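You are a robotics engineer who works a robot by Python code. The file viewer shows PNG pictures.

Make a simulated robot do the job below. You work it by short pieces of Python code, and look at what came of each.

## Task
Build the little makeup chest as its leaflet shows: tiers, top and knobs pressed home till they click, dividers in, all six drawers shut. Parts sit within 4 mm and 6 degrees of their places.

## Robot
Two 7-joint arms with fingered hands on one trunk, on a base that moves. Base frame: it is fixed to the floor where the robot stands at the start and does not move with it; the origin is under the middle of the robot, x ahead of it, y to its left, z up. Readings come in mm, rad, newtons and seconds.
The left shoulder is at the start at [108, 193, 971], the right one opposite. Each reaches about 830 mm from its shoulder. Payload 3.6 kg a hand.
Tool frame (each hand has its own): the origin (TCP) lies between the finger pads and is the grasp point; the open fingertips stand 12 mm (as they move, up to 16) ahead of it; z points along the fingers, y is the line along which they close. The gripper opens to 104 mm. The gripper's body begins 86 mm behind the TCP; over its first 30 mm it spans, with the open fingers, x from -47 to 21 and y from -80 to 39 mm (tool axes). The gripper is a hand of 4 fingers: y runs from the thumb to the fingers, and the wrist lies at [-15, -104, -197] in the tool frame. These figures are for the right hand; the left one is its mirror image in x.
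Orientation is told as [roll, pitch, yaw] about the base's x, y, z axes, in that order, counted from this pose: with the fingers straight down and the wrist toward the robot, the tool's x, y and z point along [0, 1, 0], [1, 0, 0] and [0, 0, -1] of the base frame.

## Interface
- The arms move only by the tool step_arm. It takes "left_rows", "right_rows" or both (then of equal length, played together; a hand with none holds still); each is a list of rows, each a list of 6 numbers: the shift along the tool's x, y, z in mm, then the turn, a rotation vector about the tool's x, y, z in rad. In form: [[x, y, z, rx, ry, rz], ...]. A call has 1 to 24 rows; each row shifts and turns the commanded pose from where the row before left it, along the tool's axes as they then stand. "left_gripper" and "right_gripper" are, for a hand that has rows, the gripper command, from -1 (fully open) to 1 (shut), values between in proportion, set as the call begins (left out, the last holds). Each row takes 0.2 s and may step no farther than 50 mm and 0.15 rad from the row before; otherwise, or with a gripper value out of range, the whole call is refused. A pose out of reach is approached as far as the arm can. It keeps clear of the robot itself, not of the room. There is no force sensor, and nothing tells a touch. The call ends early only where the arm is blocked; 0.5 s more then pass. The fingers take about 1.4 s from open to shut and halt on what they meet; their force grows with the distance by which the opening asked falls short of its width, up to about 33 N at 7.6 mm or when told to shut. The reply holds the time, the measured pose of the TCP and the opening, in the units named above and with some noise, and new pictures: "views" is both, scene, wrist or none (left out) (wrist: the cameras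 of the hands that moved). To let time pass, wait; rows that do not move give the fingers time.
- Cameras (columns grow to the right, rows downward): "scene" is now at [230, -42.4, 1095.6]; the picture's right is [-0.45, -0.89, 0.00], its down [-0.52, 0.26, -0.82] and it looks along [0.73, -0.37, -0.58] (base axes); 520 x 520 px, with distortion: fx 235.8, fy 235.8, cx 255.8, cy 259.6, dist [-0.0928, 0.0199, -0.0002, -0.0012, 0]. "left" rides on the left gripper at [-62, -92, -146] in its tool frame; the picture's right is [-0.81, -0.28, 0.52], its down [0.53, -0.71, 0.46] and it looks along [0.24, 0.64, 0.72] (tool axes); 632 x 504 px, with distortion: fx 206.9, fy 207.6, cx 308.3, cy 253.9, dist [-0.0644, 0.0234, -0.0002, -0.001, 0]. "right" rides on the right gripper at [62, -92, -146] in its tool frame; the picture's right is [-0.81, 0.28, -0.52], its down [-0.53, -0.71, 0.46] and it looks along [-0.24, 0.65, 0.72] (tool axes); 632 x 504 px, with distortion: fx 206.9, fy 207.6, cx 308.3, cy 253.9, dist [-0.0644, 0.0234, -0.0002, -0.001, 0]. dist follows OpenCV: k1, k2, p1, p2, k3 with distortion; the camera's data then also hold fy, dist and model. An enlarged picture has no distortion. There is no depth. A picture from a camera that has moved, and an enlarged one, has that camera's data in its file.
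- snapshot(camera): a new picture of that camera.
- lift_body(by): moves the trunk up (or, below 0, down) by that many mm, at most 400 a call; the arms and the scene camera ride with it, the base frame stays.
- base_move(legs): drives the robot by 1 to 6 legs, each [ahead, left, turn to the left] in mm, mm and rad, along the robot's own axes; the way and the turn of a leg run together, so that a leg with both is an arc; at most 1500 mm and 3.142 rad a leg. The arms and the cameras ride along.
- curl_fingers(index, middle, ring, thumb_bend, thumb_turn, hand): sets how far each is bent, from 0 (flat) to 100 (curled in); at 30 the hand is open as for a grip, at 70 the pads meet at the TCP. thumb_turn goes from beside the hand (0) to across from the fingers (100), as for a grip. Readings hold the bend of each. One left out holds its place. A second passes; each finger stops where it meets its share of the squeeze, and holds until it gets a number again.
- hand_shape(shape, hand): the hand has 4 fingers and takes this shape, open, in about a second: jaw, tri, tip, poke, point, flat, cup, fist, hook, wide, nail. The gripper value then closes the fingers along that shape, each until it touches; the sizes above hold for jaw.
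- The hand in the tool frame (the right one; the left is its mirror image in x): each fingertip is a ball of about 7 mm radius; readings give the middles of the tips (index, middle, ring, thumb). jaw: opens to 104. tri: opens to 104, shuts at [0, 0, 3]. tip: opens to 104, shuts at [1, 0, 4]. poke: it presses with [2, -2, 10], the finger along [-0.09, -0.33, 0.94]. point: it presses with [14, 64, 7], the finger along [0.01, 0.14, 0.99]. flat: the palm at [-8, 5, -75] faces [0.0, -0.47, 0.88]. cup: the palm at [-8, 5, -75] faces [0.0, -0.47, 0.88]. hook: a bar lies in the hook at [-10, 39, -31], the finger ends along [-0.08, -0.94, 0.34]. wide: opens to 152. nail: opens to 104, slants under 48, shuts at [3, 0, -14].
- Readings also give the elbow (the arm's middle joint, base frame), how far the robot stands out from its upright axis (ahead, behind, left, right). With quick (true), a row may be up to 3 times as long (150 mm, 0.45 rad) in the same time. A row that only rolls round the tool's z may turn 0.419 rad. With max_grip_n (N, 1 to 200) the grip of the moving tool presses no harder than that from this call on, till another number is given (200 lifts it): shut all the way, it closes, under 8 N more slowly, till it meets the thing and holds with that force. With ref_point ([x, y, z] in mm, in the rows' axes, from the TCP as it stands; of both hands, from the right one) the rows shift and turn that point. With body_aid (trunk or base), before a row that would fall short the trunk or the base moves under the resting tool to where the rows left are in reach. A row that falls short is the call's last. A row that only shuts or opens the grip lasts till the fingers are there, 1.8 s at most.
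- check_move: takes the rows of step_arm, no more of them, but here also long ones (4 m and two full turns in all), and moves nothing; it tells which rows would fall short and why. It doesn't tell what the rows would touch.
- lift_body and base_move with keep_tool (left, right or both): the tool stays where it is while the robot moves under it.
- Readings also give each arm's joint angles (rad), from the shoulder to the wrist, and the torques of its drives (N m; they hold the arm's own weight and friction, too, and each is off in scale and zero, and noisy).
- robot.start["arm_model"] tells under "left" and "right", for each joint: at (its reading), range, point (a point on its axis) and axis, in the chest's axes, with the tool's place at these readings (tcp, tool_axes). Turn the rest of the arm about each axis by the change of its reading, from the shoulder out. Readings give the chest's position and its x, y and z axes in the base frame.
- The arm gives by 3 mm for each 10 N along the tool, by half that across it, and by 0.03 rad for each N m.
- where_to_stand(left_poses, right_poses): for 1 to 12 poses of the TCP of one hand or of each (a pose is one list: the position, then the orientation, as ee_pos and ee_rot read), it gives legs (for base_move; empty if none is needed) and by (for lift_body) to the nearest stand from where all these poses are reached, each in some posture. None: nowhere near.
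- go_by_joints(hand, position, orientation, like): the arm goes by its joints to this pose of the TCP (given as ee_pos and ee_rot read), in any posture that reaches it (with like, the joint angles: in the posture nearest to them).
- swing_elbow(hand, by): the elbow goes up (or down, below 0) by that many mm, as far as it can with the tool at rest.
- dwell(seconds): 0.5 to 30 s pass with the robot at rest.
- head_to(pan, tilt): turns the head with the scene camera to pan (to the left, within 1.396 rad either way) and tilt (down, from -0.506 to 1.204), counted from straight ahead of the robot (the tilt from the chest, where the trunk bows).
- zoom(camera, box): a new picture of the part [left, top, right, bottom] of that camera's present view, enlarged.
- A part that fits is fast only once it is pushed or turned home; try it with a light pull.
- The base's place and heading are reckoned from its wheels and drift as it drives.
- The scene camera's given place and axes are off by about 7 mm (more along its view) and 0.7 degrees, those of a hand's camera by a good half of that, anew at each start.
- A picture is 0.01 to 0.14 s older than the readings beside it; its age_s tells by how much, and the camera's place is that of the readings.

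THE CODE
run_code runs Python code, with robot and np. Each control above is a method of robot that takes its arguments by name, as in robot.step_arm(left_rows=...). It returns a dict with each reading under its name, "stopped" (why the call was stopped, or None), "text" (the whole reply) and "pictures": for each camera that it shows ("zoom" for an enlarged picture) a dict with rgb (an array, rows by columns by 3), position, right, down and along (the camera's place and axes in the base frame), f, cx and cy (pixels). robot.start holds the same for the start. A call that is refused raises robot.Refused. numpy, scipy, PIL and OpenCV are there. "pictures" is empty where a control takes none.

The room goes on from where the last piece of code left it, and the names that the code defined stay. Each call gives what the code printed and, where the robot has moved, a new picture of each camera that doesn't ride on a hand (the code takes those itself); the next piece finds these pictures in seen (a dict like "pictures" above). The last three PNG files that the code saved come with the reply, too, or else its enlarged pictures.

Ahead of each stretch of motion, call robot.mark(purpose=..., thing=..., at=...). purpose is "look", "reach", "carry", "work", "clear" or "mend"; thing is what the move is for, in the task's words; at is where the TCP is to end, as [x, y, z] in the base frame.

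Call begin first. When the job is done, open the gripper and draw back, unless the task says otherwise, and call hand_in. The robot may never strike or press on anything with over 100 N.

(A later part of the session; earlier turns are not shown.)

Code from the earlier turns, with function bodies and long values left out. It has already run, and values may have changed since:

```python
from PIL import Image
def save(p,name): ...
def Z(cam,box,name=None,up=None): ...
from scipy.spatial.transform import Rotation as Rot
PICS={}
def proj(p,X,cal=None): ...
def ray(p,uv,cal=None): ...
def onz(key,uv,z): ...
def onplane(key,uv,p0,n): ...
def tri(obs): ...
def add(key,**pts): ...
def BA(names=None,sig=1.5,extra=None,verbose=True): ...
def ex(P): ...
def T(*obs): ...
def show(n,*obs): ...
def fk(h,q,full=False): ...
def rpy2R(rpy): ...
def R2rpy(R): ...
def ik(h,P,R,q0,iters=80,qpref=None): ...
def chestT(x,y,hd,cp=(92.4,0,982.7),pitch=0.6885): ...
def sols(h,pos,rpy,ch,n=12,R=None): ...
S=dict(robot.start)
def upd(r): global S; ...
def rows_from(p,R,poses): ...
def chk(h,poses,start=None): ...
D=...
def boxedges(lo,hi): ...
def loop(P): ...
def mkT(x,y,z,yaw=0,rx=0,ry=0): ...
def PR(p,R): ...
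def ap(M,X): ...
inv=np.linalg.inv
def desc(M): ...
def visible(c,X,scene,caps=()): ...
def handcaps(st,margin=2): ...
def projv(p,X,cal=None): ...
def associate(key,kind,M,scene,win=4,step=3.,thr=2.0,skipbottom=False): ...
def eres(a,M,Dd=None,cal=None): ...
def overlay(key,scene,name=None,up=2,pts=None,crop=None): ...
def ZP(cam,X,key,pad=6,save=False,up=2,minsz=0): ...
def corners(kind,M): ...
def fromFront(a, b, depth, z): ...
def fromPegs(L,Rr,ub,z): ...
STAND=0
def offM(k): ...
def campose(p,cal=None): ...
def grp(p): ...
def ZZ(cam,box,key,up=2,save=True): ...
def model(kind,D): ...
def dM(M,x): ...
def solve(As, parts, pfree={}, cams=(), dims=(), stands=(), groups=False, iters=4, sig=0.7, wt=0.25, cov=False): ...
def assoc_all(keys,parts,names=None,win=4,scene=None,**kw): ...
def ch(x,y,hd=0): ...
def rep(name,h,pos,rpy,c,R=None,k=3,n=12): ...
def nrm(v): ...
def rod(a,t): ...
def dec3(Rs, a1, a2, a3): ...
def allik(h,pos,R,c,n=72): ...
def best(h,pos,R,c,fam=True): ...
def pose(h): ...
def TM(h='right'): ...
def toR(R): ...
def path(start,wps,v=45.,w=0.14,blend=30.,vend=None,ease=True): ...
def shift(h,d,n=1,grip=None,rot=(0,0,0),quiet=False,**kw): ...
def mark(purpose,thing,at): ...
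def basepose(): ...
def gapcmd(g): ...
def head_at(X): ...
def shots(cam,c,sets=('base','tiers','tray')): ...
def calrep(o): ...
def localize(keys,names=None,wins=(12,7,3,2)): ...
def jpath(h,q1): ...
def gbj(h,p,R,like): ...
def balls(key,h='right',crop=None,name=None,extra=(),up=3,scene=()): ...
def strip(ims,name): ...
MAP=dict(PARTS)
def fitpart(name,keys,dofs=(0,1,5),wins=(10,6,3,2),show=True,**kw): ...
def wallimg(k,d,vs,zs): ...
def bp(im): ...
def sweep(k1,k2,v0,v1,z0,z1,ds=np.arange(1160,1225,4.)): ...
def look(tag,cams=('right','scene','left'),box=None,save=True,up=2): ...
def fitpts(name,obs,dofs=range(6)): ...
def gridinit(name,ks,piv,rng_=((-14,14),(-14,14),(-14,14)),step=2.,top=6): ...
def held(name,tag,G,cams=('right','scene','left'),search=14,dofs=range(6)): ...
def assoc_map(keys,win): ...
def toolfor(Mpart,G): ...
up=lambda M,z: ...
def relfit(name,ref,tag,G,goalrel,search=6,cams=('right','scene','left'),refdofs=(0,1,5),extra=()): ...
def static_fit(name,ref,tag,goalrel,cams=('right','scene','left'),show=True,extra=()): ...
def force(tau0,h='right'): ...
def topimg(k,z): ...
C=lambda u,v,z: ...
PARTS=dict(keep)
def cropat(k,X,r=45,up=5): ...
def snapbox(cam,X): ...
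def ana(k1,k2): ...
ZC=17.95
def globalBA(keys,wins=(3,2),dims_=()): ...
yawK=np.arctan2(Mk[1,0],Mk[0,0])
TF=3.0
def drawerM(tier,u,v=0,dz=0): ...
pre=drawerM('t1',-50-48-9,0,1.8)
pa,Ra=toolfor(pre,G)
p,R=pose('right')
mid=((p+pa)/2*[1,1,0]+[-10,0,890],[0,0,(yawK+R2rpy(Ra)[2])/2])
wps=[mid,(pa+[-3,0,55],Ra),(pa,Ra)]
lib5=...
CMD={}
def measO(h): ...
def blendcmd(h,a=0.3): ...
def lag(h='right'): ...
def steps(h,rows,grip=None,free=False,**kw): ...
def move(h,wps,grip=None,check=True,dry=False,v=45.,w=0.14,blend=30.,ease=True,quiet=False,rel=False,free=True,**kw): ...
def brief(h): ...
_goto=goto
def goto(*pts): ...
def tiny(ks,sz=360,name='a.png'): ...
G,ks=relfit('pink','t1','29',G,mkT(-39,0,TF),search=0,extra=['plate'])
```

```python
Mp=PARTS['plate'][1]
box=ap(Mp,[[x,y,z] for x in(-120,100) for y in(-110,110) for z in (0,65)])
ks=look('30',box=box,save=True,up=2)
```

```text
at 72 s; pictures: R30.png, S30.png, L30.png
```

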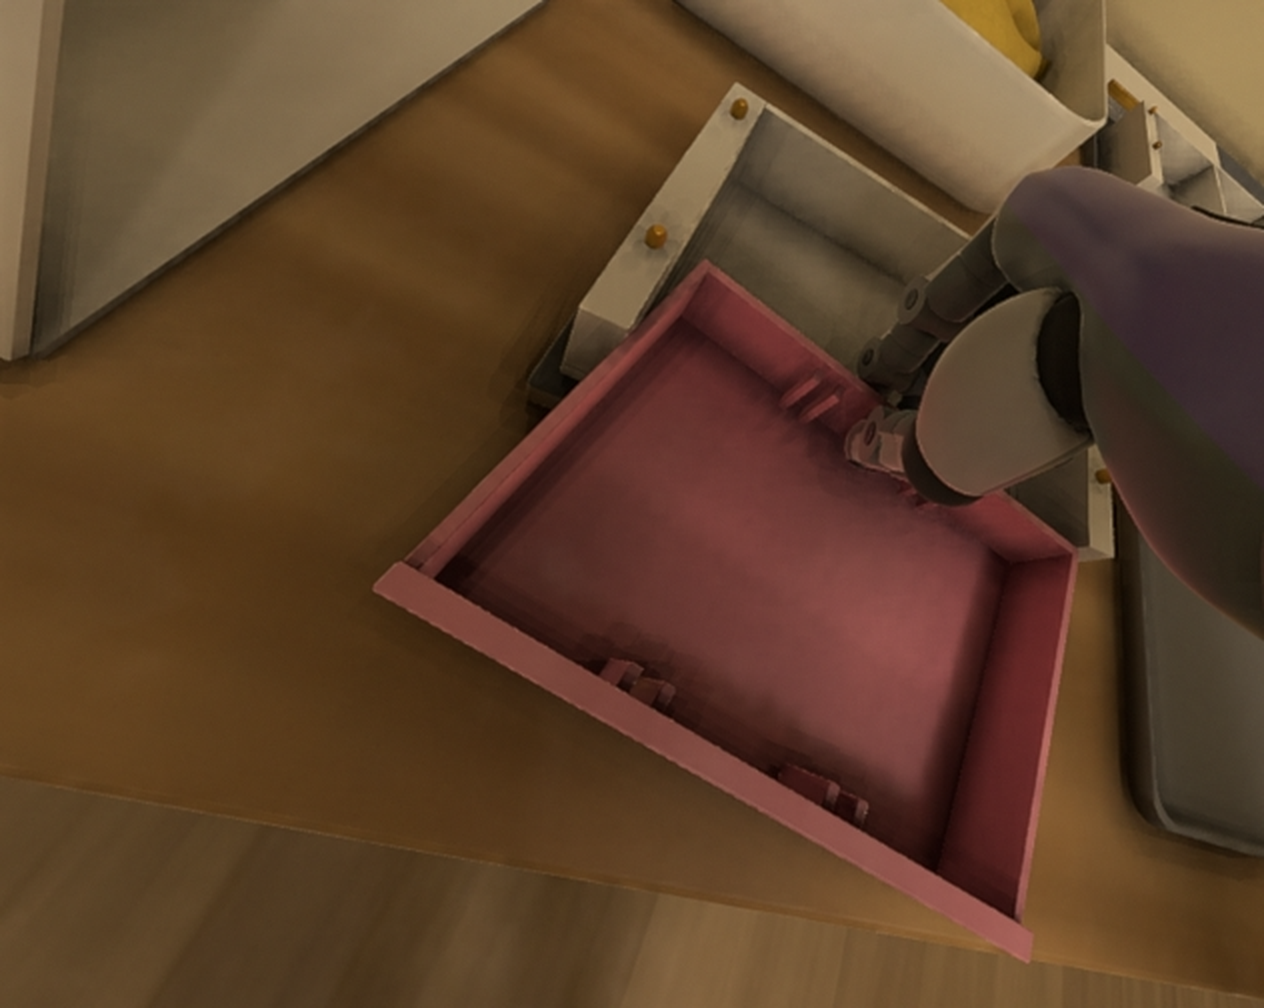

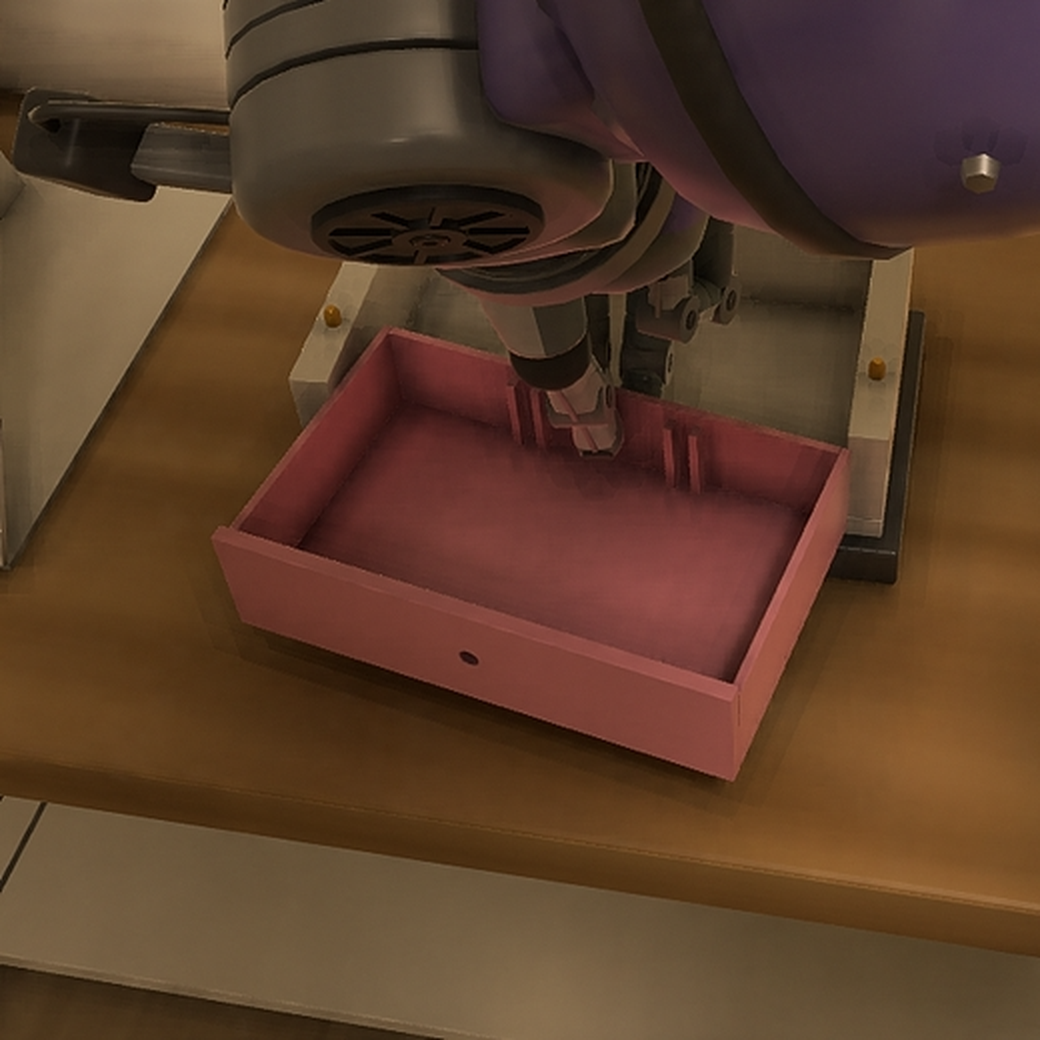

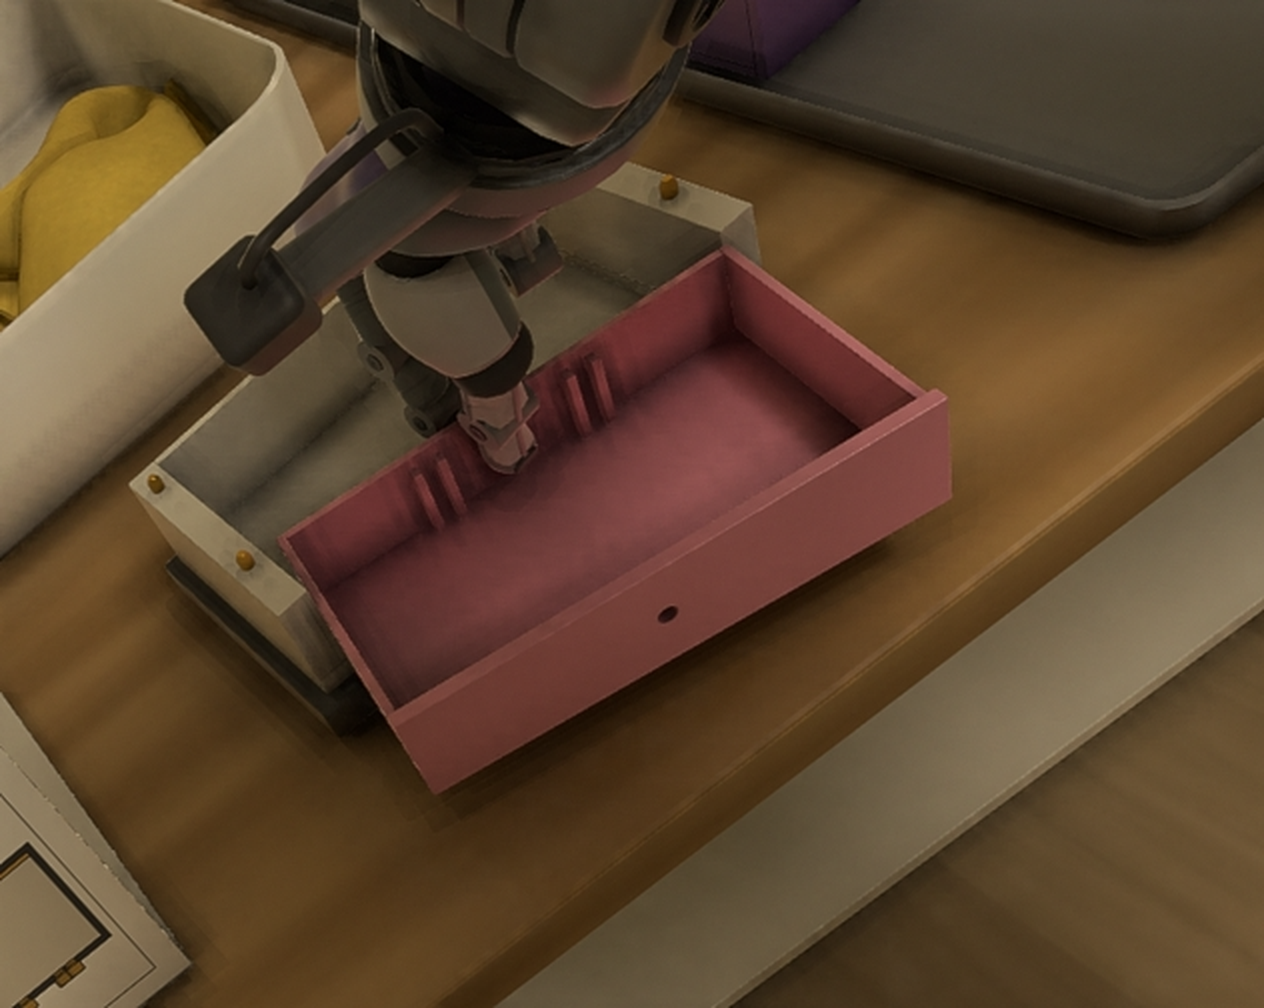

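```python
print(ap(inv(PARTS['t1'][1]),[tri([('R30',(740,100)),('L30',(153,477))])[0],tri([('R30',(657,228)),('L30',(243,552)),('S30',(331,308))])[0],tri([('L30',(668,177)),('S30',(877,361))])[0]]))
PEG={'t1':(33.5,-26.),'t2':(33.5,-14.),'t3':(33.5,-2.)}
ub,uf=PEG['t1']
fitpts('t1',[('R30',[ub,84,50],(740,100)),('L30',[ub,84,50],(153,477)),('R30',[uf,84,50],(657,228)),('L30',[uf,84,50],(243,552)),('S30',[uf,84,50],(331,308)),('L30',[uf,-84,50],(668,177)),('S30',[uf,-84,50],(877,361))],dofs=(0,1,5))
fitpts('pink',[('R30',[48,77,33.3],(707,260)),('R30',[48,-77,33.3],(1076,550)),('S30',[48,77,33.3],(388,327)),('S30',[48,-77,33.3],(848,452)),('S30',[-48,-77,0],(735,781)),('S30',[-48,77,37.3],(212,537)),('L30',[-48,77,0],(438,795)),('L30',[-48,-77,37.3],(947,398)),('L30',[48,77,33.3],(278,540))])
PARTS['plate']=('plate',PARTS['t1'][1]@inv(mkT(0.35,0.05,ZC)))
G=inv(TM())@PARTS['pink'][1]
G,ks=relfit('pink','t1','31',G,mkT(0,0,TF),search=0)
Mrel=inv(PARTS['t1'][1])@PARTS['pink'][1]; print(ap(Mrel,[[48,77,0],[48,-77,0],[48,-77,33]]))
print(PARTS['t1'][1][:3,3]-MAP['plate'][1][:3,3])
overlay('S31',[PARTS['t1'],PARTS['pink']],up=1)
```

```text
[[ 61.    88.13  57.18]
 [ 11.58  84.34  49.6 ]
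 [ 20.86 -83.6   49.24]]
pts p=[ 648.4  -133.15  799.95] rpy(deg)=[ 0.    0.   -5.85] [ 4.6  1.7 -2.2  1.6  5.   2.5 -2.4  2.2 -5.1  1.9 -1.  -1.  -1.8 -0.1]
pts p=[ 568.24 -119.14  802.7 ] rpy(deg)=[  0.15   0.69 -18.4 ] [ 1.7  0.1  2.4 -1.9 -2.9  1.8  3.6  2.3 -0.2  1.1  0.2  1.7 -3.8 -0.  -0.2 -1.1 -1.8  1.5]
[('R31', 'pink', 234, 0.2), ('R31', 't1', 141, 0.09), ('S31', 'pink', 380, 0.19), ('S31', 't1', 169, 0.13), ('L31', 'pink', 392, 0.27), ('L31', 't1', 225, 0.14)]
in tool p=[  5.08 -49.48  20.23] rpy(deg)=[-178.27    0.44   96.81]
t1 p=[ 646.99 -132.64  799.95] rpy(deg)=[ 0.    0.   -6.11]
error to goal p=[-80.85   5.99   1.58] rpy(deg)=[  0.     0.05 -12.43]
[[-17.39  70.85   4.54]
 [-50.55 -79.54   4.54]
 [-50.53 -79.55  37.54]]
[39.19 -3.54 17.95]
at 72 s; pictures: S31.png
```

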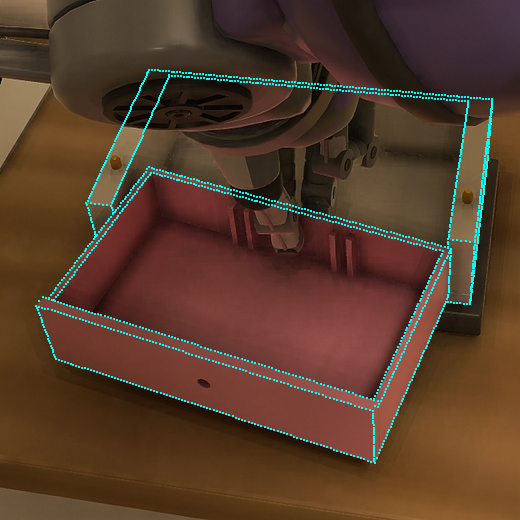

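```python
M1=PARTS['t1'][1]; u1,v1=M1[:3,0],M1[:3,1]
mark('mend','pink drawer',pose('right')[0]-u1*14+v1*2)
shift('right',-u1*14+v1*2.5,n=3)
G2=G.copy(); G2=PR(np.array([0,0,0.]),np.eye(3))@G
G,ks=relfit('pink','t1','32',G,mkT(0,0,TF),search=10)
def rearcorners(n,tier,w):
    Mrel=inv(PARTS[tier][1])@PARTS[n][1]; print('rear corners L,R / front L,R',ap(Mrel,[[48,w/2,0],[48,-w/2,0],[-48,w/2,0],[-48,-w/2,0]]).round(1).tolist())
rearcorners('pink','t1',154)
overlay('S32',[PARTS['t1'],PARTS['pink']],up=1)
```

```text
right t 72.4 p [ 604.24 -127.43  824.6 ] rpy [ -1.72   0.46 -11.18] gap 0.1 lag [ 0.77 -0.85  1.2 ] q [ 2.4  0.  -2.   1.6  1.1 -1.3  1.9] elb [ 435. -368. 1140.] 
[('R32', 'pink', 235, 0.3), ('R32', 't1', 148, 0.15), ('S32', 'pink', 387, 0.15), ('S32', 't1', 145, 0.14), ('L32', 'pink', 386, 0.2), ('L32', 't1', 217, 0.14)]
in tool p=[  2.72 -50.34  22.12] rpy(deg)=[-177.72    1.99   94.97]
t1 p=[ 647.08 -132.77  799.95] rpy(deg)=[ 0.    0.   -6.09]
error to goal p=[-93.31   7.3   -0.13] rpy(deg)=[  0.52  -1.68 -10.  ]
rear corners L,R / front L,R [[-32.7, 74.8, 5.0], [-59.4, -76.9, 3.6], [-127.2, 91.5, 2.2], [-153.9, -60.2, 0.8]]
at 72 s; pictures: scene, S32.png
```

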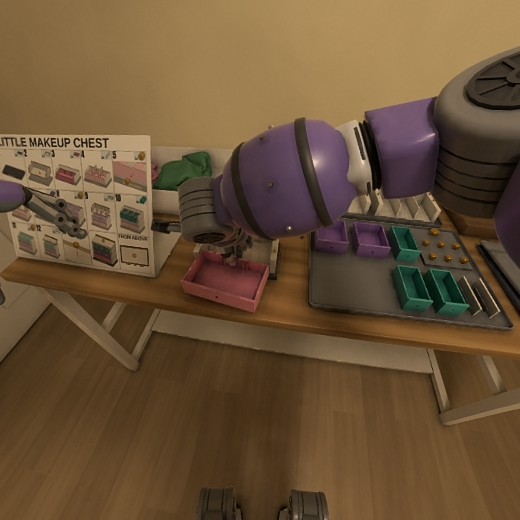

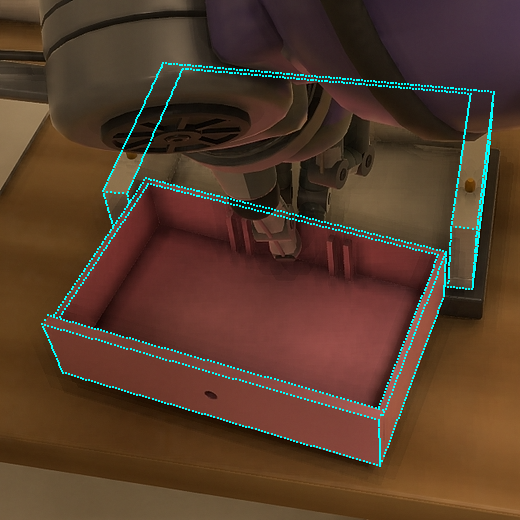

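```python
def byrear(tier,mu,mv,th,dz): return PARTS[tier][1]@mkT(mu,mv,TF+dz,np.radians(th))@mkT(-48,0,0)
move('right',[toolfor(byrear('t1',-47.5,1.2,-4,2),G),toolfor(byrear('t1',-45,1.0,0,2),G)],v=4,w=0.04,rel=True,blend=1,free=False)
G,ks=relfit('pink','t1','33',G,mkT(0,0,TF),search=6)
rearcorners('pink','t1',154)
overlay('S33',[PARTS['t1'],PARTS['pink']],up=1)
```

```text
right t 74.2 p [ 604.36 -124.53  826.2 ] rpy [-2.18  2.23 -1.33] gap 0.1 lag [-0.7  -0.48  2.17] q [ 2.4  0.  -2.   1.6  1.2 -1.2  1.7] elb [ 437. -379. 1146.] 
[('R33', 'pink', 228, 0.23), ('R33', 't1', 123, 0.07), ('S33', 'pink', 398, 0.16), ('S33', 't1', 205, 0.16), ('L33', 'pink', 384, 0.19), ('L33', 't1', 233, 0.12)]
in tool p=[  1.89 -49.96  22.84] rpy(deg)=[-177.73    2.28   93.81]
t1 p=[ 647.06 -132.42  799.95] rpy(deg)=[ 0.   0.  -6.1]
error to goal p=[-94.03   0.09   2.32] rpy(deg)=[-0.05 -0.2   1.05]
rear corners L,R / front L,R [[-47.5, 78.0, 5.4], [-44.6, -76.0, 5.6], [-143.4, 76.2, 5.1], [-140.6, -77.8, 5.2]]
at 74 s; pictures: scene, S33.png
```

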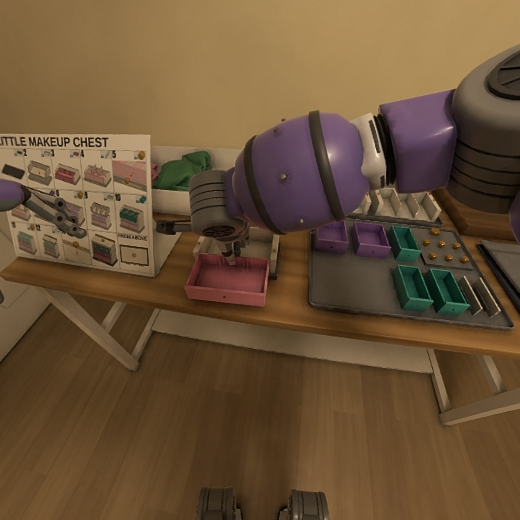

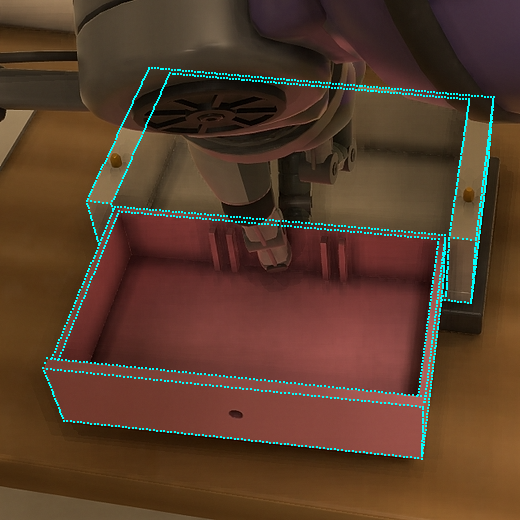

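```python
mark('work','pink drawer',toolfor(byrear('t1',9,0,0,0.8),G)[0])
move('right',[toolfor(byrear('t1',-25,0,0,1.5),G)],v=10,w=0.04,rel=True,free=False)
old=PARTS['t1'][1].copy()
G,ks=relfit('pink','t1','34',G,mkT(0,0,TF),search=3)
rearcorners('pink','t1',154)
if np.linalg.norm(PARTS['t1'][1][:3,3]-old[:3,3])<2:
    move('right',[toolfor(byrear('t1',9,0,0,0.5),G)],v=12,w=0.04,rel=True,free=False)
    G,ks=relfit('pink','t1','35',G,mkT(0,0,TF),search=3)
    rearcorners('pink','t1',154)
overlay(ks[2],[PARTS['t1'],PARTS['pink']],up=1)
```

```text
right t 75.2 p [ 625.24 -127.16  824.2 ] rpy [-2.41  2.52 -2.47] gap 0.1 lag [-0.73  0.27  1.1 ] q [ 2.4  0.  -2.   1.5  1.2 -1.2  1.6] elb [ 437. -380. 1138.] 
[('R34', 'pink', 226, 0.23), ('R34', 't1', 130, 0.11), ('S34', 'pink', 392, 0.23), ('S34', 't1', 253, 0.18), ('L34', 'pink', 377, 0.23), ('L34', 't1', 249, 0.12)]
in tool p=[  0.4  -48.84  22.46] rpy(deg)=[-177.41    2.49   92.26]
t1 p=[ 647.17 -132.31  799.95] rpy(deg)=[ 0.    0.   -6.09]
error to goal p=[-72.    -0.9    0.97] rpy(deg)=[ 0.09 -0.06  1.47]
rear corners L,R / front L,R [[-26.0, 77.3, 4.1], [-22.0, -76.6, 3.9], [-122.0, 74.8, 4.0], [-118.0, -79.1, 3.8]]
right t 76.7 p [ 657.92 -130.66  825.3 ] rpy [-2.41  2.35 -4.13] gap 0.1 lag [-0.92  0.72  2.58] q [ 2.3  0.  -2.   1.3  1.2 -1.1  1.5] elb [ 440. -372. 1126.] 
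[('R35', 'pink', 228, 0.24), ('R35', 't1', 151, 0.18), ('S35', 'pink', 378, 0.3), ('S35', 't1', 278, 0.2), ('L35', 'pink', 375, 0.29), ('L35', 't1', 277, 0.13)]
in tool p=[ -0.61 -48.79  23.59] rpy(deg)=[-177.47    2.29   91.9 ]
t1 p=[ 647.4  -132.64  799.95] rpy(deg)=[ 0.    0.   -6.08]
error to goal p=[-39.38  -0.2    0.83] rpy(deg)=[ 0.05 -0.02  0.14]
rear corners L,R / front L,R [[8.4, 76.9, 3.9], [8.8, -77.1, 3.8], [-87.6, 76.7, 3.9], [-87.2, -77.3, 3.7]]
at 77 s; pictures: scene, L35.png
```

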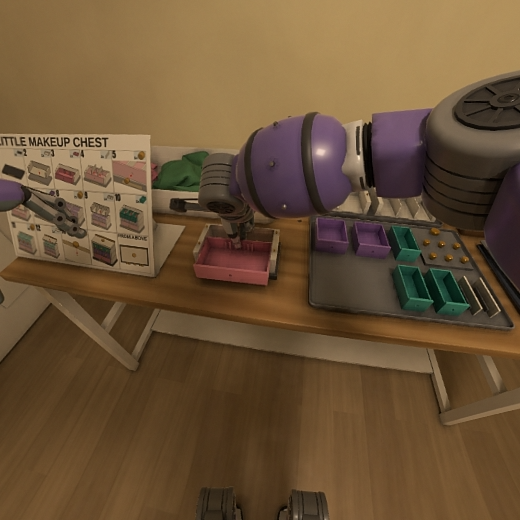

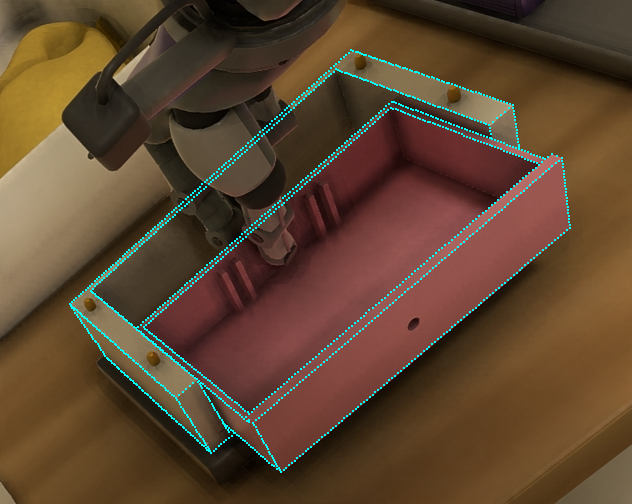

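```python
PARTS['plate']=('plate',PARTS['t1'][1]@inv(mkT(0.35,0.05,ZC)))
def yawof(M): return float(np.arctan2(M[1,0],M[0,0]))
T1=lambda u,v,z: ap(PARTS['t1'][1],[u,v,z])
y1=yawof(PARTS['t1'][1]); Rpush=rpy2R([0,-0.7,y1+0.0])
mark('work','pink drawer',T1(-62,0,25))
shift('right',[0,0,-1],n=1,grip=gapcmd(15),quiet=True)
p,R=pose('right')
wps=[(p+[-2,0,40],R),(T1(-108,0,66),rpy2R([0,-0.5,y1])),(T1(-114,0,27),Rpush),(T1(-104,0,25),Rpush)]
move('right',wps,dry=True)
print(best('right',T1(-114,0,25),Rpush,ch(*basepose())))
```

```text
8 rows: every row is in reach
(np.float64(0.407049033503633), array([ 0.99,  0.03, -1.21,  1.93, -0.89, -1.6 ,  1.11]), array([ 265.02, -377.43,  806.69]))
at 78 s; pictures: scene
```

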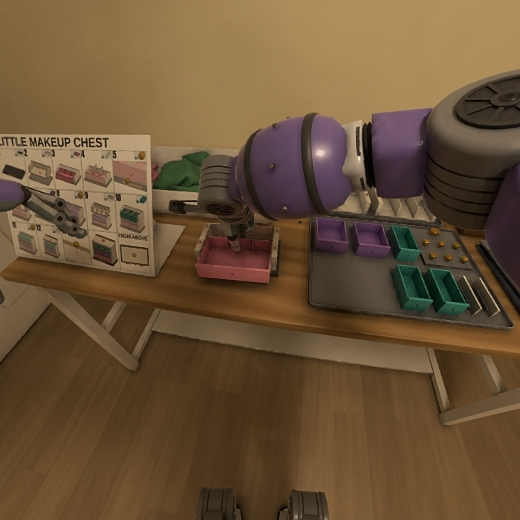

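```python
wps=[(p+[-2,0,42],R),(T1(-116,0,68),rpy2R([0,-0.55,y1])),(T1(-118,0,25),Rpush)]
move('right',wps,blend=14,w=0.12)
move('right',[(T1(-77,0,25),Rpush)],v=14,free=False)
PARTS['pink']=('d1',drawerM('t1',-8))
def drawer_fit(n,tier,tag,v=0,cams=('right','scene','left'),wins=(14,8,4,2)):
    Cn=np.vstack([corners(*PARTS[n]),corners(*PARTS[tier])]); ks=look(tag,cams,box=np.vstack([Cn+[0,0,8],Cn-[0,0,8]]),save=False)
    for win in wins:
        As=assoc_all(ks,PARTS,names=[n,tier],win=win)
        o=solve(As,PARTS,{n:[0,1,2,5],tier:[0,1,5]},groups=win<5,iters=2,sig=max(.7,win/3))
    print(n,'rel',desc(inv(drawerM(tier,0,v))@PARTS[n][1]),'med %.2f inl %.2f n %d'%(o['med'],o['inl'],o['n']),'|',tier,desc(PARTS[tier][1])); return ks
ks=drawer_fit('pink','t1','36'); overlay(ks[2],[PARTS['t1'],PARTS['pink']],up=1)
```

```text
right t 80.6 p [ 528.58 -120.07  825.9 ] rpy [ -0.   -39.99  -5.97] gap 14.3 lag [-1.04  0.06  0.66] q [ 2.1 -0.1 -2.2  2.   0.4 -2.   2.4] elb [ 434. -321. 1070.] 
right t 81.9 p [ 571.55 -125.63  826.2 ] rpy [ -0.11 -39.76  -6.02] gap 14.3 lag [ 0.71 -1.14  1.25] q [ 2.1 -0.  -2.1  1.9  0.2 -1.9  2.2] elb [ 439. -353. 1051.] 
pink rel p=[-12.28   0.57   0.99] rpy(deg)=[0.   0.   0.72] med 0.22 inl 0.91 n 1441 | t1 p=[ 652.42 -134.01  799.95] rpy(deg)=[ 0.    0.   -4.58]
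at 82 s; pictures: scene, L36.png
```

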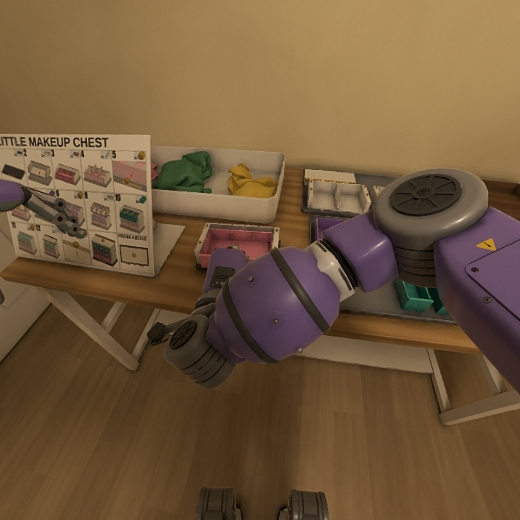

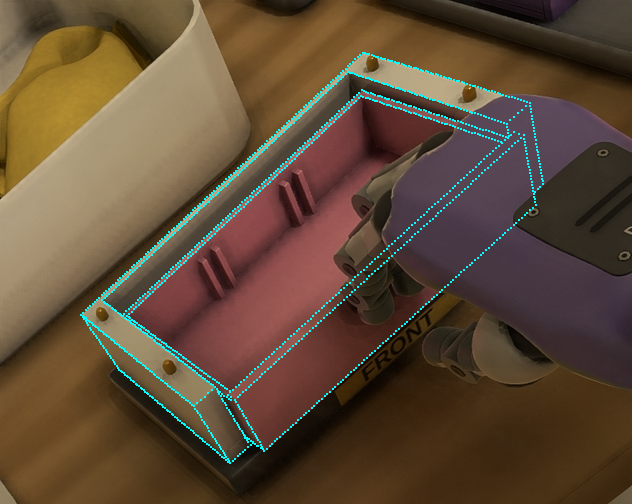

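```python
PARTS['plate']=('plate',PARTS['t1'][1]@inv(mkT(0.35,0.05,ZC)))
print('bin',onz('S12_base',(200,2),782),onz('S12_base',(820,66),782))
def backstop(tier,v=0,du=0,dz=0,yaw=0.0,pitch=0.26,gap=70):
    M=PARTS[tier][1]; R=rpy2R([0,pitch,yawof(M)+yaw]); ball=ap(M,[50+6.0+du,v,D['H']-13+dz])
    return ball-R@np.array([8,gap/2+7,3.5]),R
pb,Rb=backstop('t1',du=7); print(pb)
pl,Rl=pose('left')
wpsL=[([490,-50,1000],rpy2R([0,0.1,-0.2])),(pb+[0,0,80],Rb),(pb,Rb)]
move('left',wpsL,dry=True); print(best('left',pb,Rb,ch(*basepose()),fam=False))
ZP('left',[T1(-70,90,0),T1(-30,70,45),T1(-70,60,45)],'a',save=False,up=1); ZP('right',[T1(-70,90,0),T1(-30,70,45),T1(-70,-90,45)],'b',save=False,up=1); ZP('scene',[T1(60,-95,0),T1(-70,-50,45),T1(60,-50,45)],'c',save=False,up=1); tiny(['a','b','c'],420)
```

```text
bin [812.4   -4.13 782.  ] [ 786.62 -192.52  782.  ]
[ 675.02 -143.85  844.22]
12 rows: every row is in reach
(np.float64(0.784741194738729), array([ 2.16,  0.41, -1.68,  1.33,  1.3 , -1.22,  0.91]), array([ 428.78,   85.12, 1088.86]))
at 82 s; pictures: scene, a.png
```

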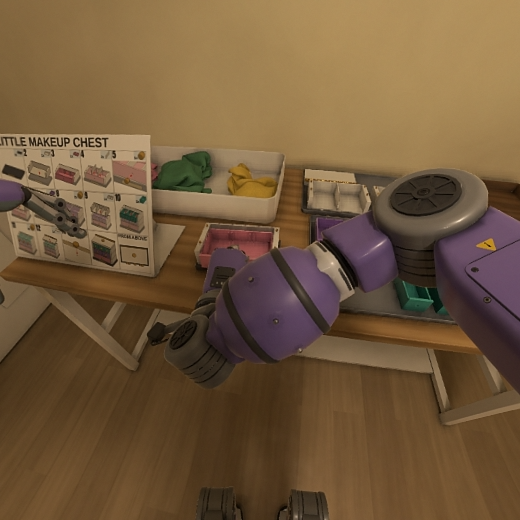

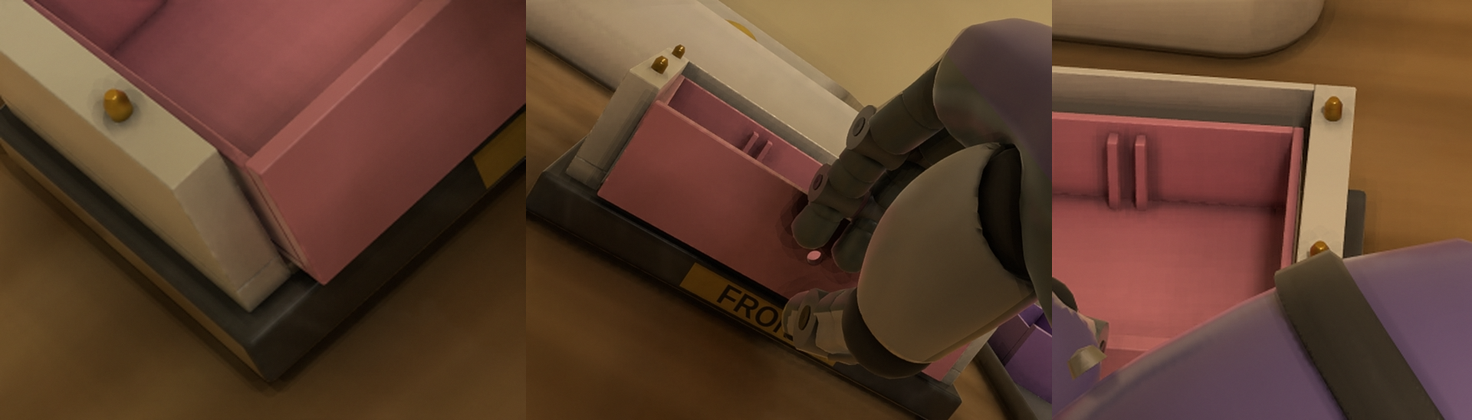

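```python
mark('reach','chest (to steady it)',pb)
move('left',wpsL,grip=gapcmd(70),blend=30)
print(S['left_fingertips'])
tipsL=ap(inv(PARTS['t1'][1])@TM('left'),S['left_fingertips']); print(tipsL)
u1=PARTS['t1'][1][:3,0]
tauR=np.array(S['right_joint torques']); tauL=np.array(S['left_joint torques'])
mark('work','pink drawer',pb-u1*20)
shift('left',-u1*20,n=4)
print('F right',force(tauR),'left',force(tauL,'left'),lag('right'),S['left_fingertips'])
PARTS['t1']=('t1',dM(PARTS['t1'][1],list(-u1*10)+[0,0,0]))
ks=drawer_fit('pink','t1','37'); overlay(ks[2],[PARTS['t1'],PARTS['pink']],up=1)
```

```text
left t 84.8 p [ 676.12 -147.07  844.  ] rpy [-0.11 14.95 -4.71] gap 72.5 lag [ 0.77 -2.26 -0.16] q [ 2.   0.4 -1.4  1.3  1.1 -1.4  0.8] elb [ 420.   88. 1050.] 
[[-6.0, 42.6, 4.9], [11.3, 41.6, 3.8], [25.7, 42.4, -0.1], [0.0, -43.2, 2.9]]
[[ 64.54 -17.23  28.33]
 [ 63.89   0.08  29.62]
 [ 65.7   14.48  33.16]
 [-17.82 -11.04  52.4 ]]
left t 86.0 p [ 657.65 -141.96  844.5 ] rpy [ 0.06 14.44 -4.71] gap 73.2 lag [2.24 1.28 0.36] q [ 2.   0.4 -1.4  1.4  1.1 -1.4  0.9] elb [ 415.  106. 1046.] 
F right [-0.45  0.03  0.49] left [-8.06  1.13  0.78] [ 0.71 -1.44  0.75] [[-6.6, 44.5, 2.9], [10.9, 43.7, 3.8], [28.1, 43.2, 0.3], [0.0, -43.2, 2.9]]
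pink rel p=[-1.86  0.5   0.42] rpy(deg)=[0.   0.   0.58] med 0.34 inl 0.78 n 1208 | t1 p=[ 642.93 -133.2   799.95] rpy(deg)=[ 0.    0.   -4.12]
at 86 s; pictures: scene, L37.png
```

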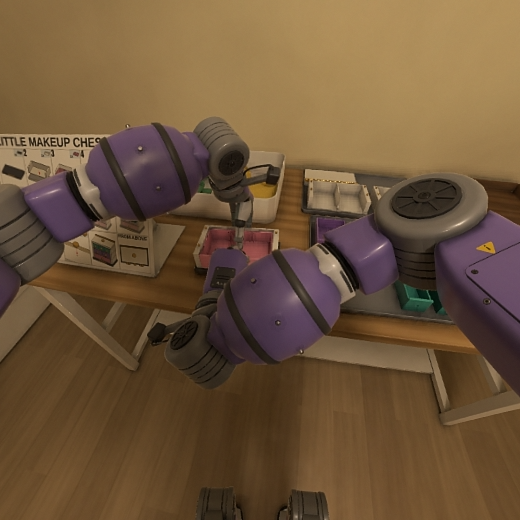

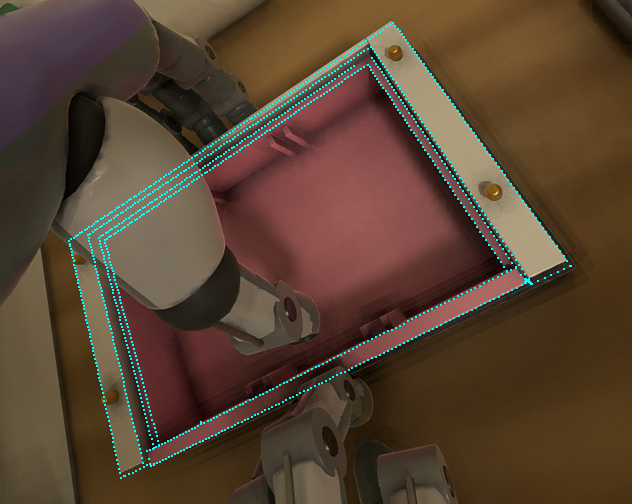

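```python
def both(wl,wr,gl=None,gr=None,vl=45.,vr=45.,w=0.14,blend=25.,dry=False,delay=(0,0),**kw):
    R_={}
    for h,wp,v,dl in (('left',wl,vl,delay[0]),('right',wr,vr,delay[1])):
        Mc=offM(STAND)@CMD[h]; st=(Mc[:3,3],Mc[:3,:3]); R_[h]=[[0.]*6]*dl+rows_from(*st,path(st,wp,v,w,blend))
    n=max(len(x) for x in R_.values())
    for h in R_: R_[h]=R_[h]+[[0.]*6]*(n-len(R_[h]))
    t=robot.check_move(left_rows=R_['left'][:24],right_rows=R_['right'][:24])['text']
    if dry or 'every row' not in t:
        print(n,'rows',t.split('\n')[0])
        if dry: return
        raise RuntimeError('not in reach')
    for i in range(0,n,24):
        a={h+'_rows':R_[h][i:i+24] for h in R_}
        if i==0 and gl is not None: a['left_gripper']=float(gl)
        if i==0 and gr is not None: a['right_gripper']=float(gr)
        r=upd(robot.step_arm(**a,**kw))
        for h in R_:
            for x in a[h+'_rows']: CMD[h]=CMD[h]@PR(x[:3],Rot.from_rotvec(x[3:]).as_matrix())
        if r['stopped']:
            print(r['text'])
            for h in R_: CMD[h]=measO(h)
            break
    for h in R_: blendcmd(h); brief(h)
for n in ('dv1','dv2'): PARTS[n]=MAP[n]; print(n,desc(PARTS[n][1]))
ks=shots('scene','S38',('tray',))
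Md=PARTS['dv1'][1]; yd=yawof(Md); gd=ap(Md,[0,0,23.5]); Rd=rpy2R([0,0,yd+np.pi/2])
print(best('right',gd,Rd,ch(*basepose())))
p,R=pose('right'); u1=PARTS['t1'][1][:3,0]
wr=[(p-u1*35+[0,-15,10],R),([530,-330,900],rpy2R([0,-0.25,0.6])),(gd+[0,0,42],Rd)]
Mc=offM(STAND)@CMD['left']; pl,Rl=Mc[:3,3],Mc[:3,:3]
wl=[(pl-u1*26,Rl)]
both(wl,wr,vl=7,dry=True,delay=(2,0))
```

```text
dv1 p=[ 538.64 -638.17  785.88] rpy(deg)=[ 0.    0.   -7.18]
dv2 p=[ 534.02 -674.79  785.84] rpy(deg)=[ 0.    0.   -7.19]
(np.float64(0.583417823966387), array([ 1.9 ,  1.23, -1.49,  1.11,  2.22, -1.42, -1.67]), array([ 262.5 , -681.36, 1058.13]))
16 rows every row is in reach
at 86 s; pictures: scene, 454_zoom.png
```

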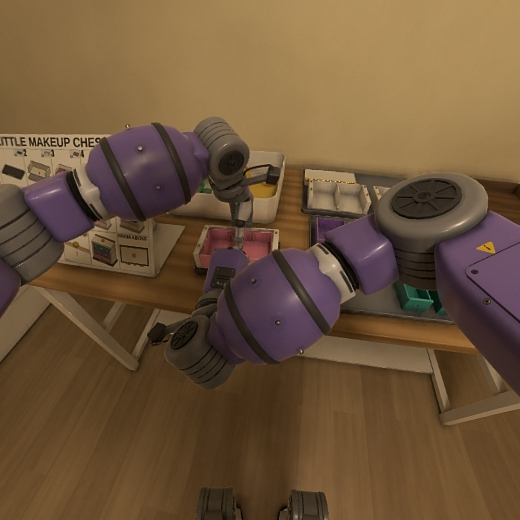

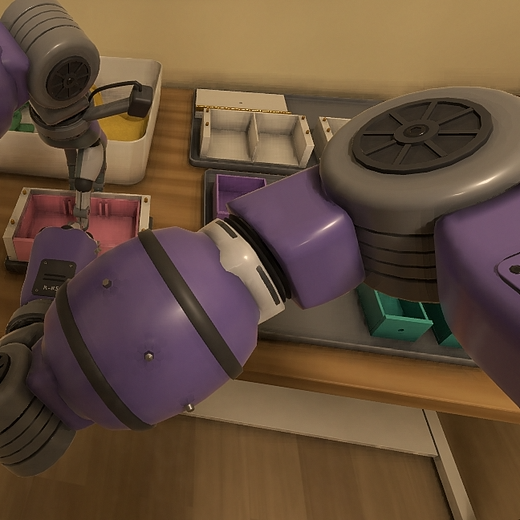

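```python
def plan(h,segs):
    Mc=offM(STAND)@CMD[h]; st=(Mc[:3,3],Mc[:3,:3]); cur=st; ps=[]
    for s in segs:
        q=[cur]*s if isinstance(s,int) else path(cur,s[0],**s[1]); ps+=q; cur=q[-1]
    return rows_from(*st,ps)
def play(R_,gl=None,gr=None,dry=False,**kw):
    n=max(len(x) for x in R_.values())
    for h in R_: R_[h]=R_[h]+[[0.]*6]*(n-len(R_[h]))
    t=robot.check_move(**{h+'_rows':R_[h][:24] for h in R_})['text']
    if dry or 'every row' not in t:
        print(n,'rows',t.split('\n')[0])
        if dry: return
        raise RuntimeError('not in reach')
    for i in range(0,n,24):
        a={h+'_rows':R_[h][i:i+24] for h in R_}
        if i==0 and gl is not None: a['left_gripper']=float(gl)
        if i==0 and gr is not None: a['right_gripper']=float(gr)
        r=upd(robot.step_arm(**a,**kw))
        for h in R_:
            for x in a[h+'_rows']: CMD[h]=CMD[h]@PR(x[:3],Rot.from_rotvec(x[3:]).as_matrix())
        if r['stopped']:
            print(r['text'])
            for h in R_: CMD[h]=measO(h)
            break
    for h in R_: blendcmd(h); brief(h)
def parkL():
    b=basepose(); return (ap(mkT(b[0],b[1],0,b[2]),[385,285,1000]),rpy2R([0,0,b[2]-0.3]))
mark('reach','first divider',gd)
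a=pl-u1*25
RL=plan('left',[2,([(a,Rl)],dict(v=8)),([(a+u1*8+[0,0,8],Rl),(a+u1*8+[0,0,90],Rl),([490,-50,1000],rpy2R([0,0.1,-0.2])),parkL()],dict(blend=25))])
RR=plan('right',[(wr,dict(blend=25))])
play({'left':RL,'right':RR})
PARTS['t1']=('t1',dM(PARTS['t1'][1],list(-u1*24)+[0,0,0])); PARTS['pink']=('d1',dM(PARTS['pink'][1],list(-u1*24)+[0,0,0]))
ks=drawer_fit('pink','t1','39',cams=('scene','left'))
ks2=look('40',box=np.vstack([corners(*PARTS[n]) for n in('dv1','dv2','g2')]+[gd+[0,0,60]]),save=False)
for n in ('dv1','dv2','g2'): fitpart(n,ks2,wins=(6,3,2))
overlay(ks[0],[PARTS['t1'],PARTS['pink']],up=1); strip([balls(k,scene=[PARTS['dv1'],PARTS['dv2'],PARTS['g2']],up=2) for k in ks2[:2]],'a.png')
```

```text
left t 90.1 p [ 430.52   81.04 1000.7 ] rpy [  0.34  -0.17 -17.08] gap 71.7 lag [-1.26 -0.06  0.49] q [ 2.1  1.7 -1.1  2.4  1.6 -1.3  0.5] elb [ 118.  304. 1103.] 
right t 90.1 p [ 541.49 -639.16  852.5 ] rpy [ 0.   -0.23 82.78] gap 14.3 lag [ 1.99 -0.69  0.78] q [ 2.3  1.2 -2.   1.1  2.4 -1.4 -1.7] elb [ 264. -676. 1102.] 
pink rel p=[-1.73  0.68  1.24] rpy(deg)=[0.   0.   0.02] med 0.21 inl 0.87 n 1653 | t1 p=[ 616.28 -132.83  799.95] rpy(deg)=[ 0.    0.   -3.95]
dv1 p=[ 538.41 -637.19  785.88] rpy(deg)=[ 0.    0.   -7.16] 117 0.19 0.81 [('R40', 31, 1.4), ('S40', 86, 0.15)]
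dv2 p=[ 534.63 -675.83  785.84] rpy(deg)=[ 0.    0.   -7.38] 107 0.42 0.8 [('R40', 78, 0.48), ('S40', 29, 0.31)]
g2 p=[ 545.44 -580.97  785.87] rpy(deg)=[ 0.    0.   -7.32] 473 0.44 0.73 [('R40', 91, 1.06), ('S40', 230, 0.35), ('L40', 152, 0.75)]
at 90 s; pictures: scene, S39.png, a.png
```

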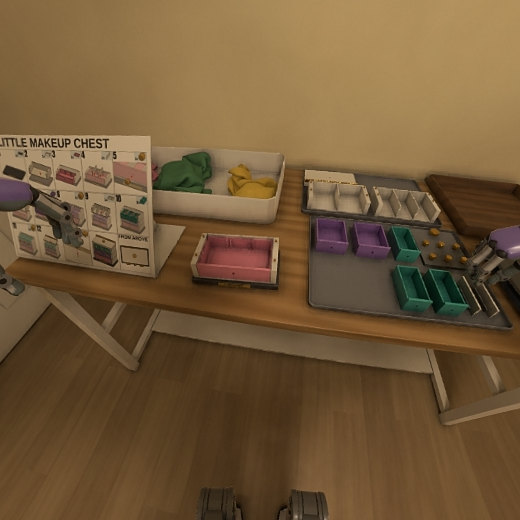

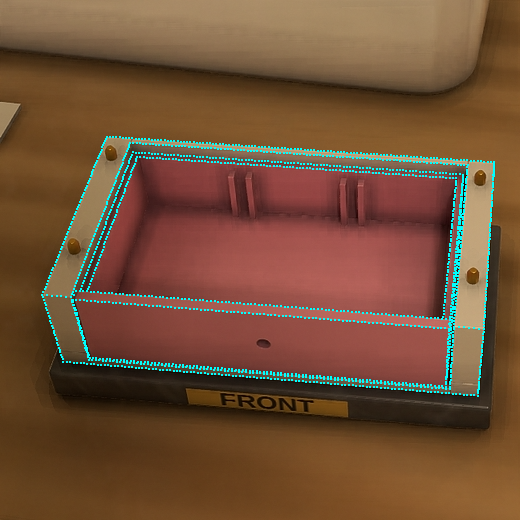

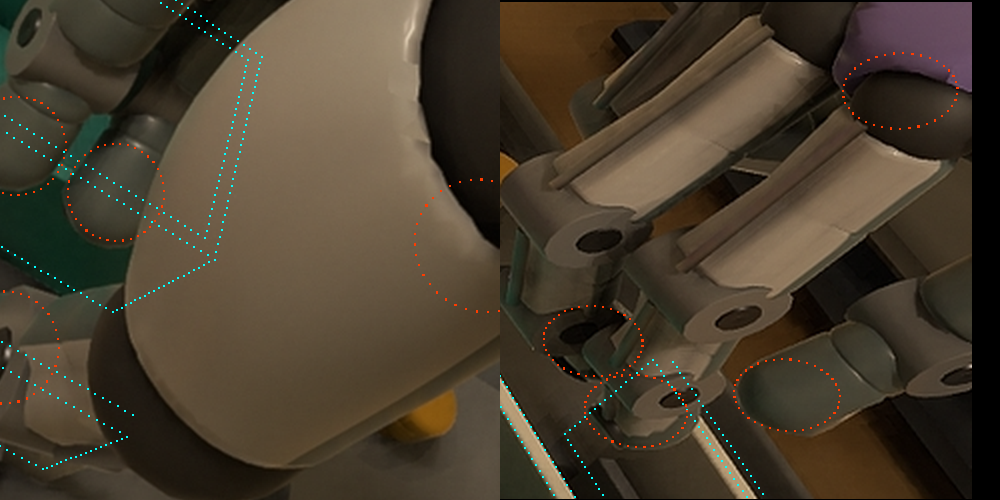

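```python
PARTS['plate']=('plate',PARTS['t1'][1]@inv(mkT(0.35,0.05,ZC)))
for n in ('dv1','dv2','g2'): PARTS[n]=MAP[n]
TF=3.7
def pick_div(n,vslot,tag):
    Md=PARTS[n][1]; gd=ap(Md,[0,-0.7,23.5]); Rd=rpy2R([0,0,yawof(Md)+np.pi/2])
    move('right',[(gd,Rd)],v=18,rel=True)
    shift('right',[0,0,0],n=1,grip=1,quiet=True); print(S['right_fingertips'])
    G=inv(TM())@Md; p,R=pose('right')
    goal=PARTS['pink'][1]@mkT(1.0,vslot,3)
    mark('carry','divider',toolfor(goal,G)[0])
    a,Ra=toolfor(up(goal,38),G)
    move('right',[(p+[0,0,18],R),(p+[5,30,85],R),(a+[0,-20,32],Ra),(a,Ra)],blend=22)
    return G
G=pick_div('dv1',26,'41')
def divfit(n,tag,G,vslot,search=6):
    PARTS[n]=('div',TM()@G); Cn=np.vstack([corners(*PARTS[n]),ap(PARTS['pink'][1],[[x,vslot+y,z] for x in(-52,52) for y in(-45,45) for z in (0,40)])])
    ks=look(tag,box=Cn,save=False)
    if search: gridinit(n,ks,ap(TM(),[0,0,3]),((-search,search),)*3,step=max(1,search/4),top=3)
    for win in (5,3,2):
        As=assoc_all(ks,PARTS,names=[n,'pink','t1'],win=win)
        o=solve(As,PARTS,{n:list(range(6)),'pink':[0,1,5],'t1':[0,1,5]},groups=True,iters=2)
    print([(a['key'],len(a['ids']),round(float(np.median(np.abs(eres(a,PARTS[n][1])))),2)) for a in As if a['part']==n])
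    G=inv(TM())@PARTS[n][1]; Mr=inv(PARTS['pink'][1])@PARTS[n][1]; print('in tool',desc(G)); print('in drawer',desc(Mr),'ends',ap(Mr,[[43,0,0],[-43,0,0]]).round(2).tolist())
    return G,ks
G,ks=divfit('dv1','41',G,26)
ims=[]
for k in ks: overlay(k,[PARTS['dv1']],'t.png',up=1); ims.append(Image.open('t.png').copy())
import os; os.remove('t.png'); strip(ims,'a.png')
```

```text
right t 91.5 p [ 535.6  -638.12  810.3 ] rpy [-0.06  0.34 82.73] gap 14.3 lag [-0.66  0.12  1.19] q [ 2.3  1.2 -2.1  1.1  2.4 -1.3 -1.8] elb [ 269. -673. 1092.] 
[[8.6, 7.4, 3.5], [-5.6, 6.9, 4.6], [-24.4, -7.1, -58.1], [1.3, -6.7, 2.9]]
right t 96.2 p [ 613.36 -106.89  869.3 ] rpy [ 0.46  0.52 85.88] gap 0.0 lag [-0.74 -0.56 -0.36] q [ 2.3  0.2 -2.   1.2  2.3 -0.8 -0.8] elb [ 435. -420. 1138.] 
[('R41', 48, 0.28), ('S41', 49, 0.18), ('L41', 48, 0.24)]
in tool p=[-2.47 -1.08 24.73] rpy(deg)=[177.83   0.91 177.88]
in drawer p=[-0.91 23.52 40.37] rpy(deg)=[-2.67 -0.43  1.72] ends [[42.07, 24.81, 40.69], [-43.89, 22.23, 40.04]]
at 96 s; pictures: scene, a.png
```

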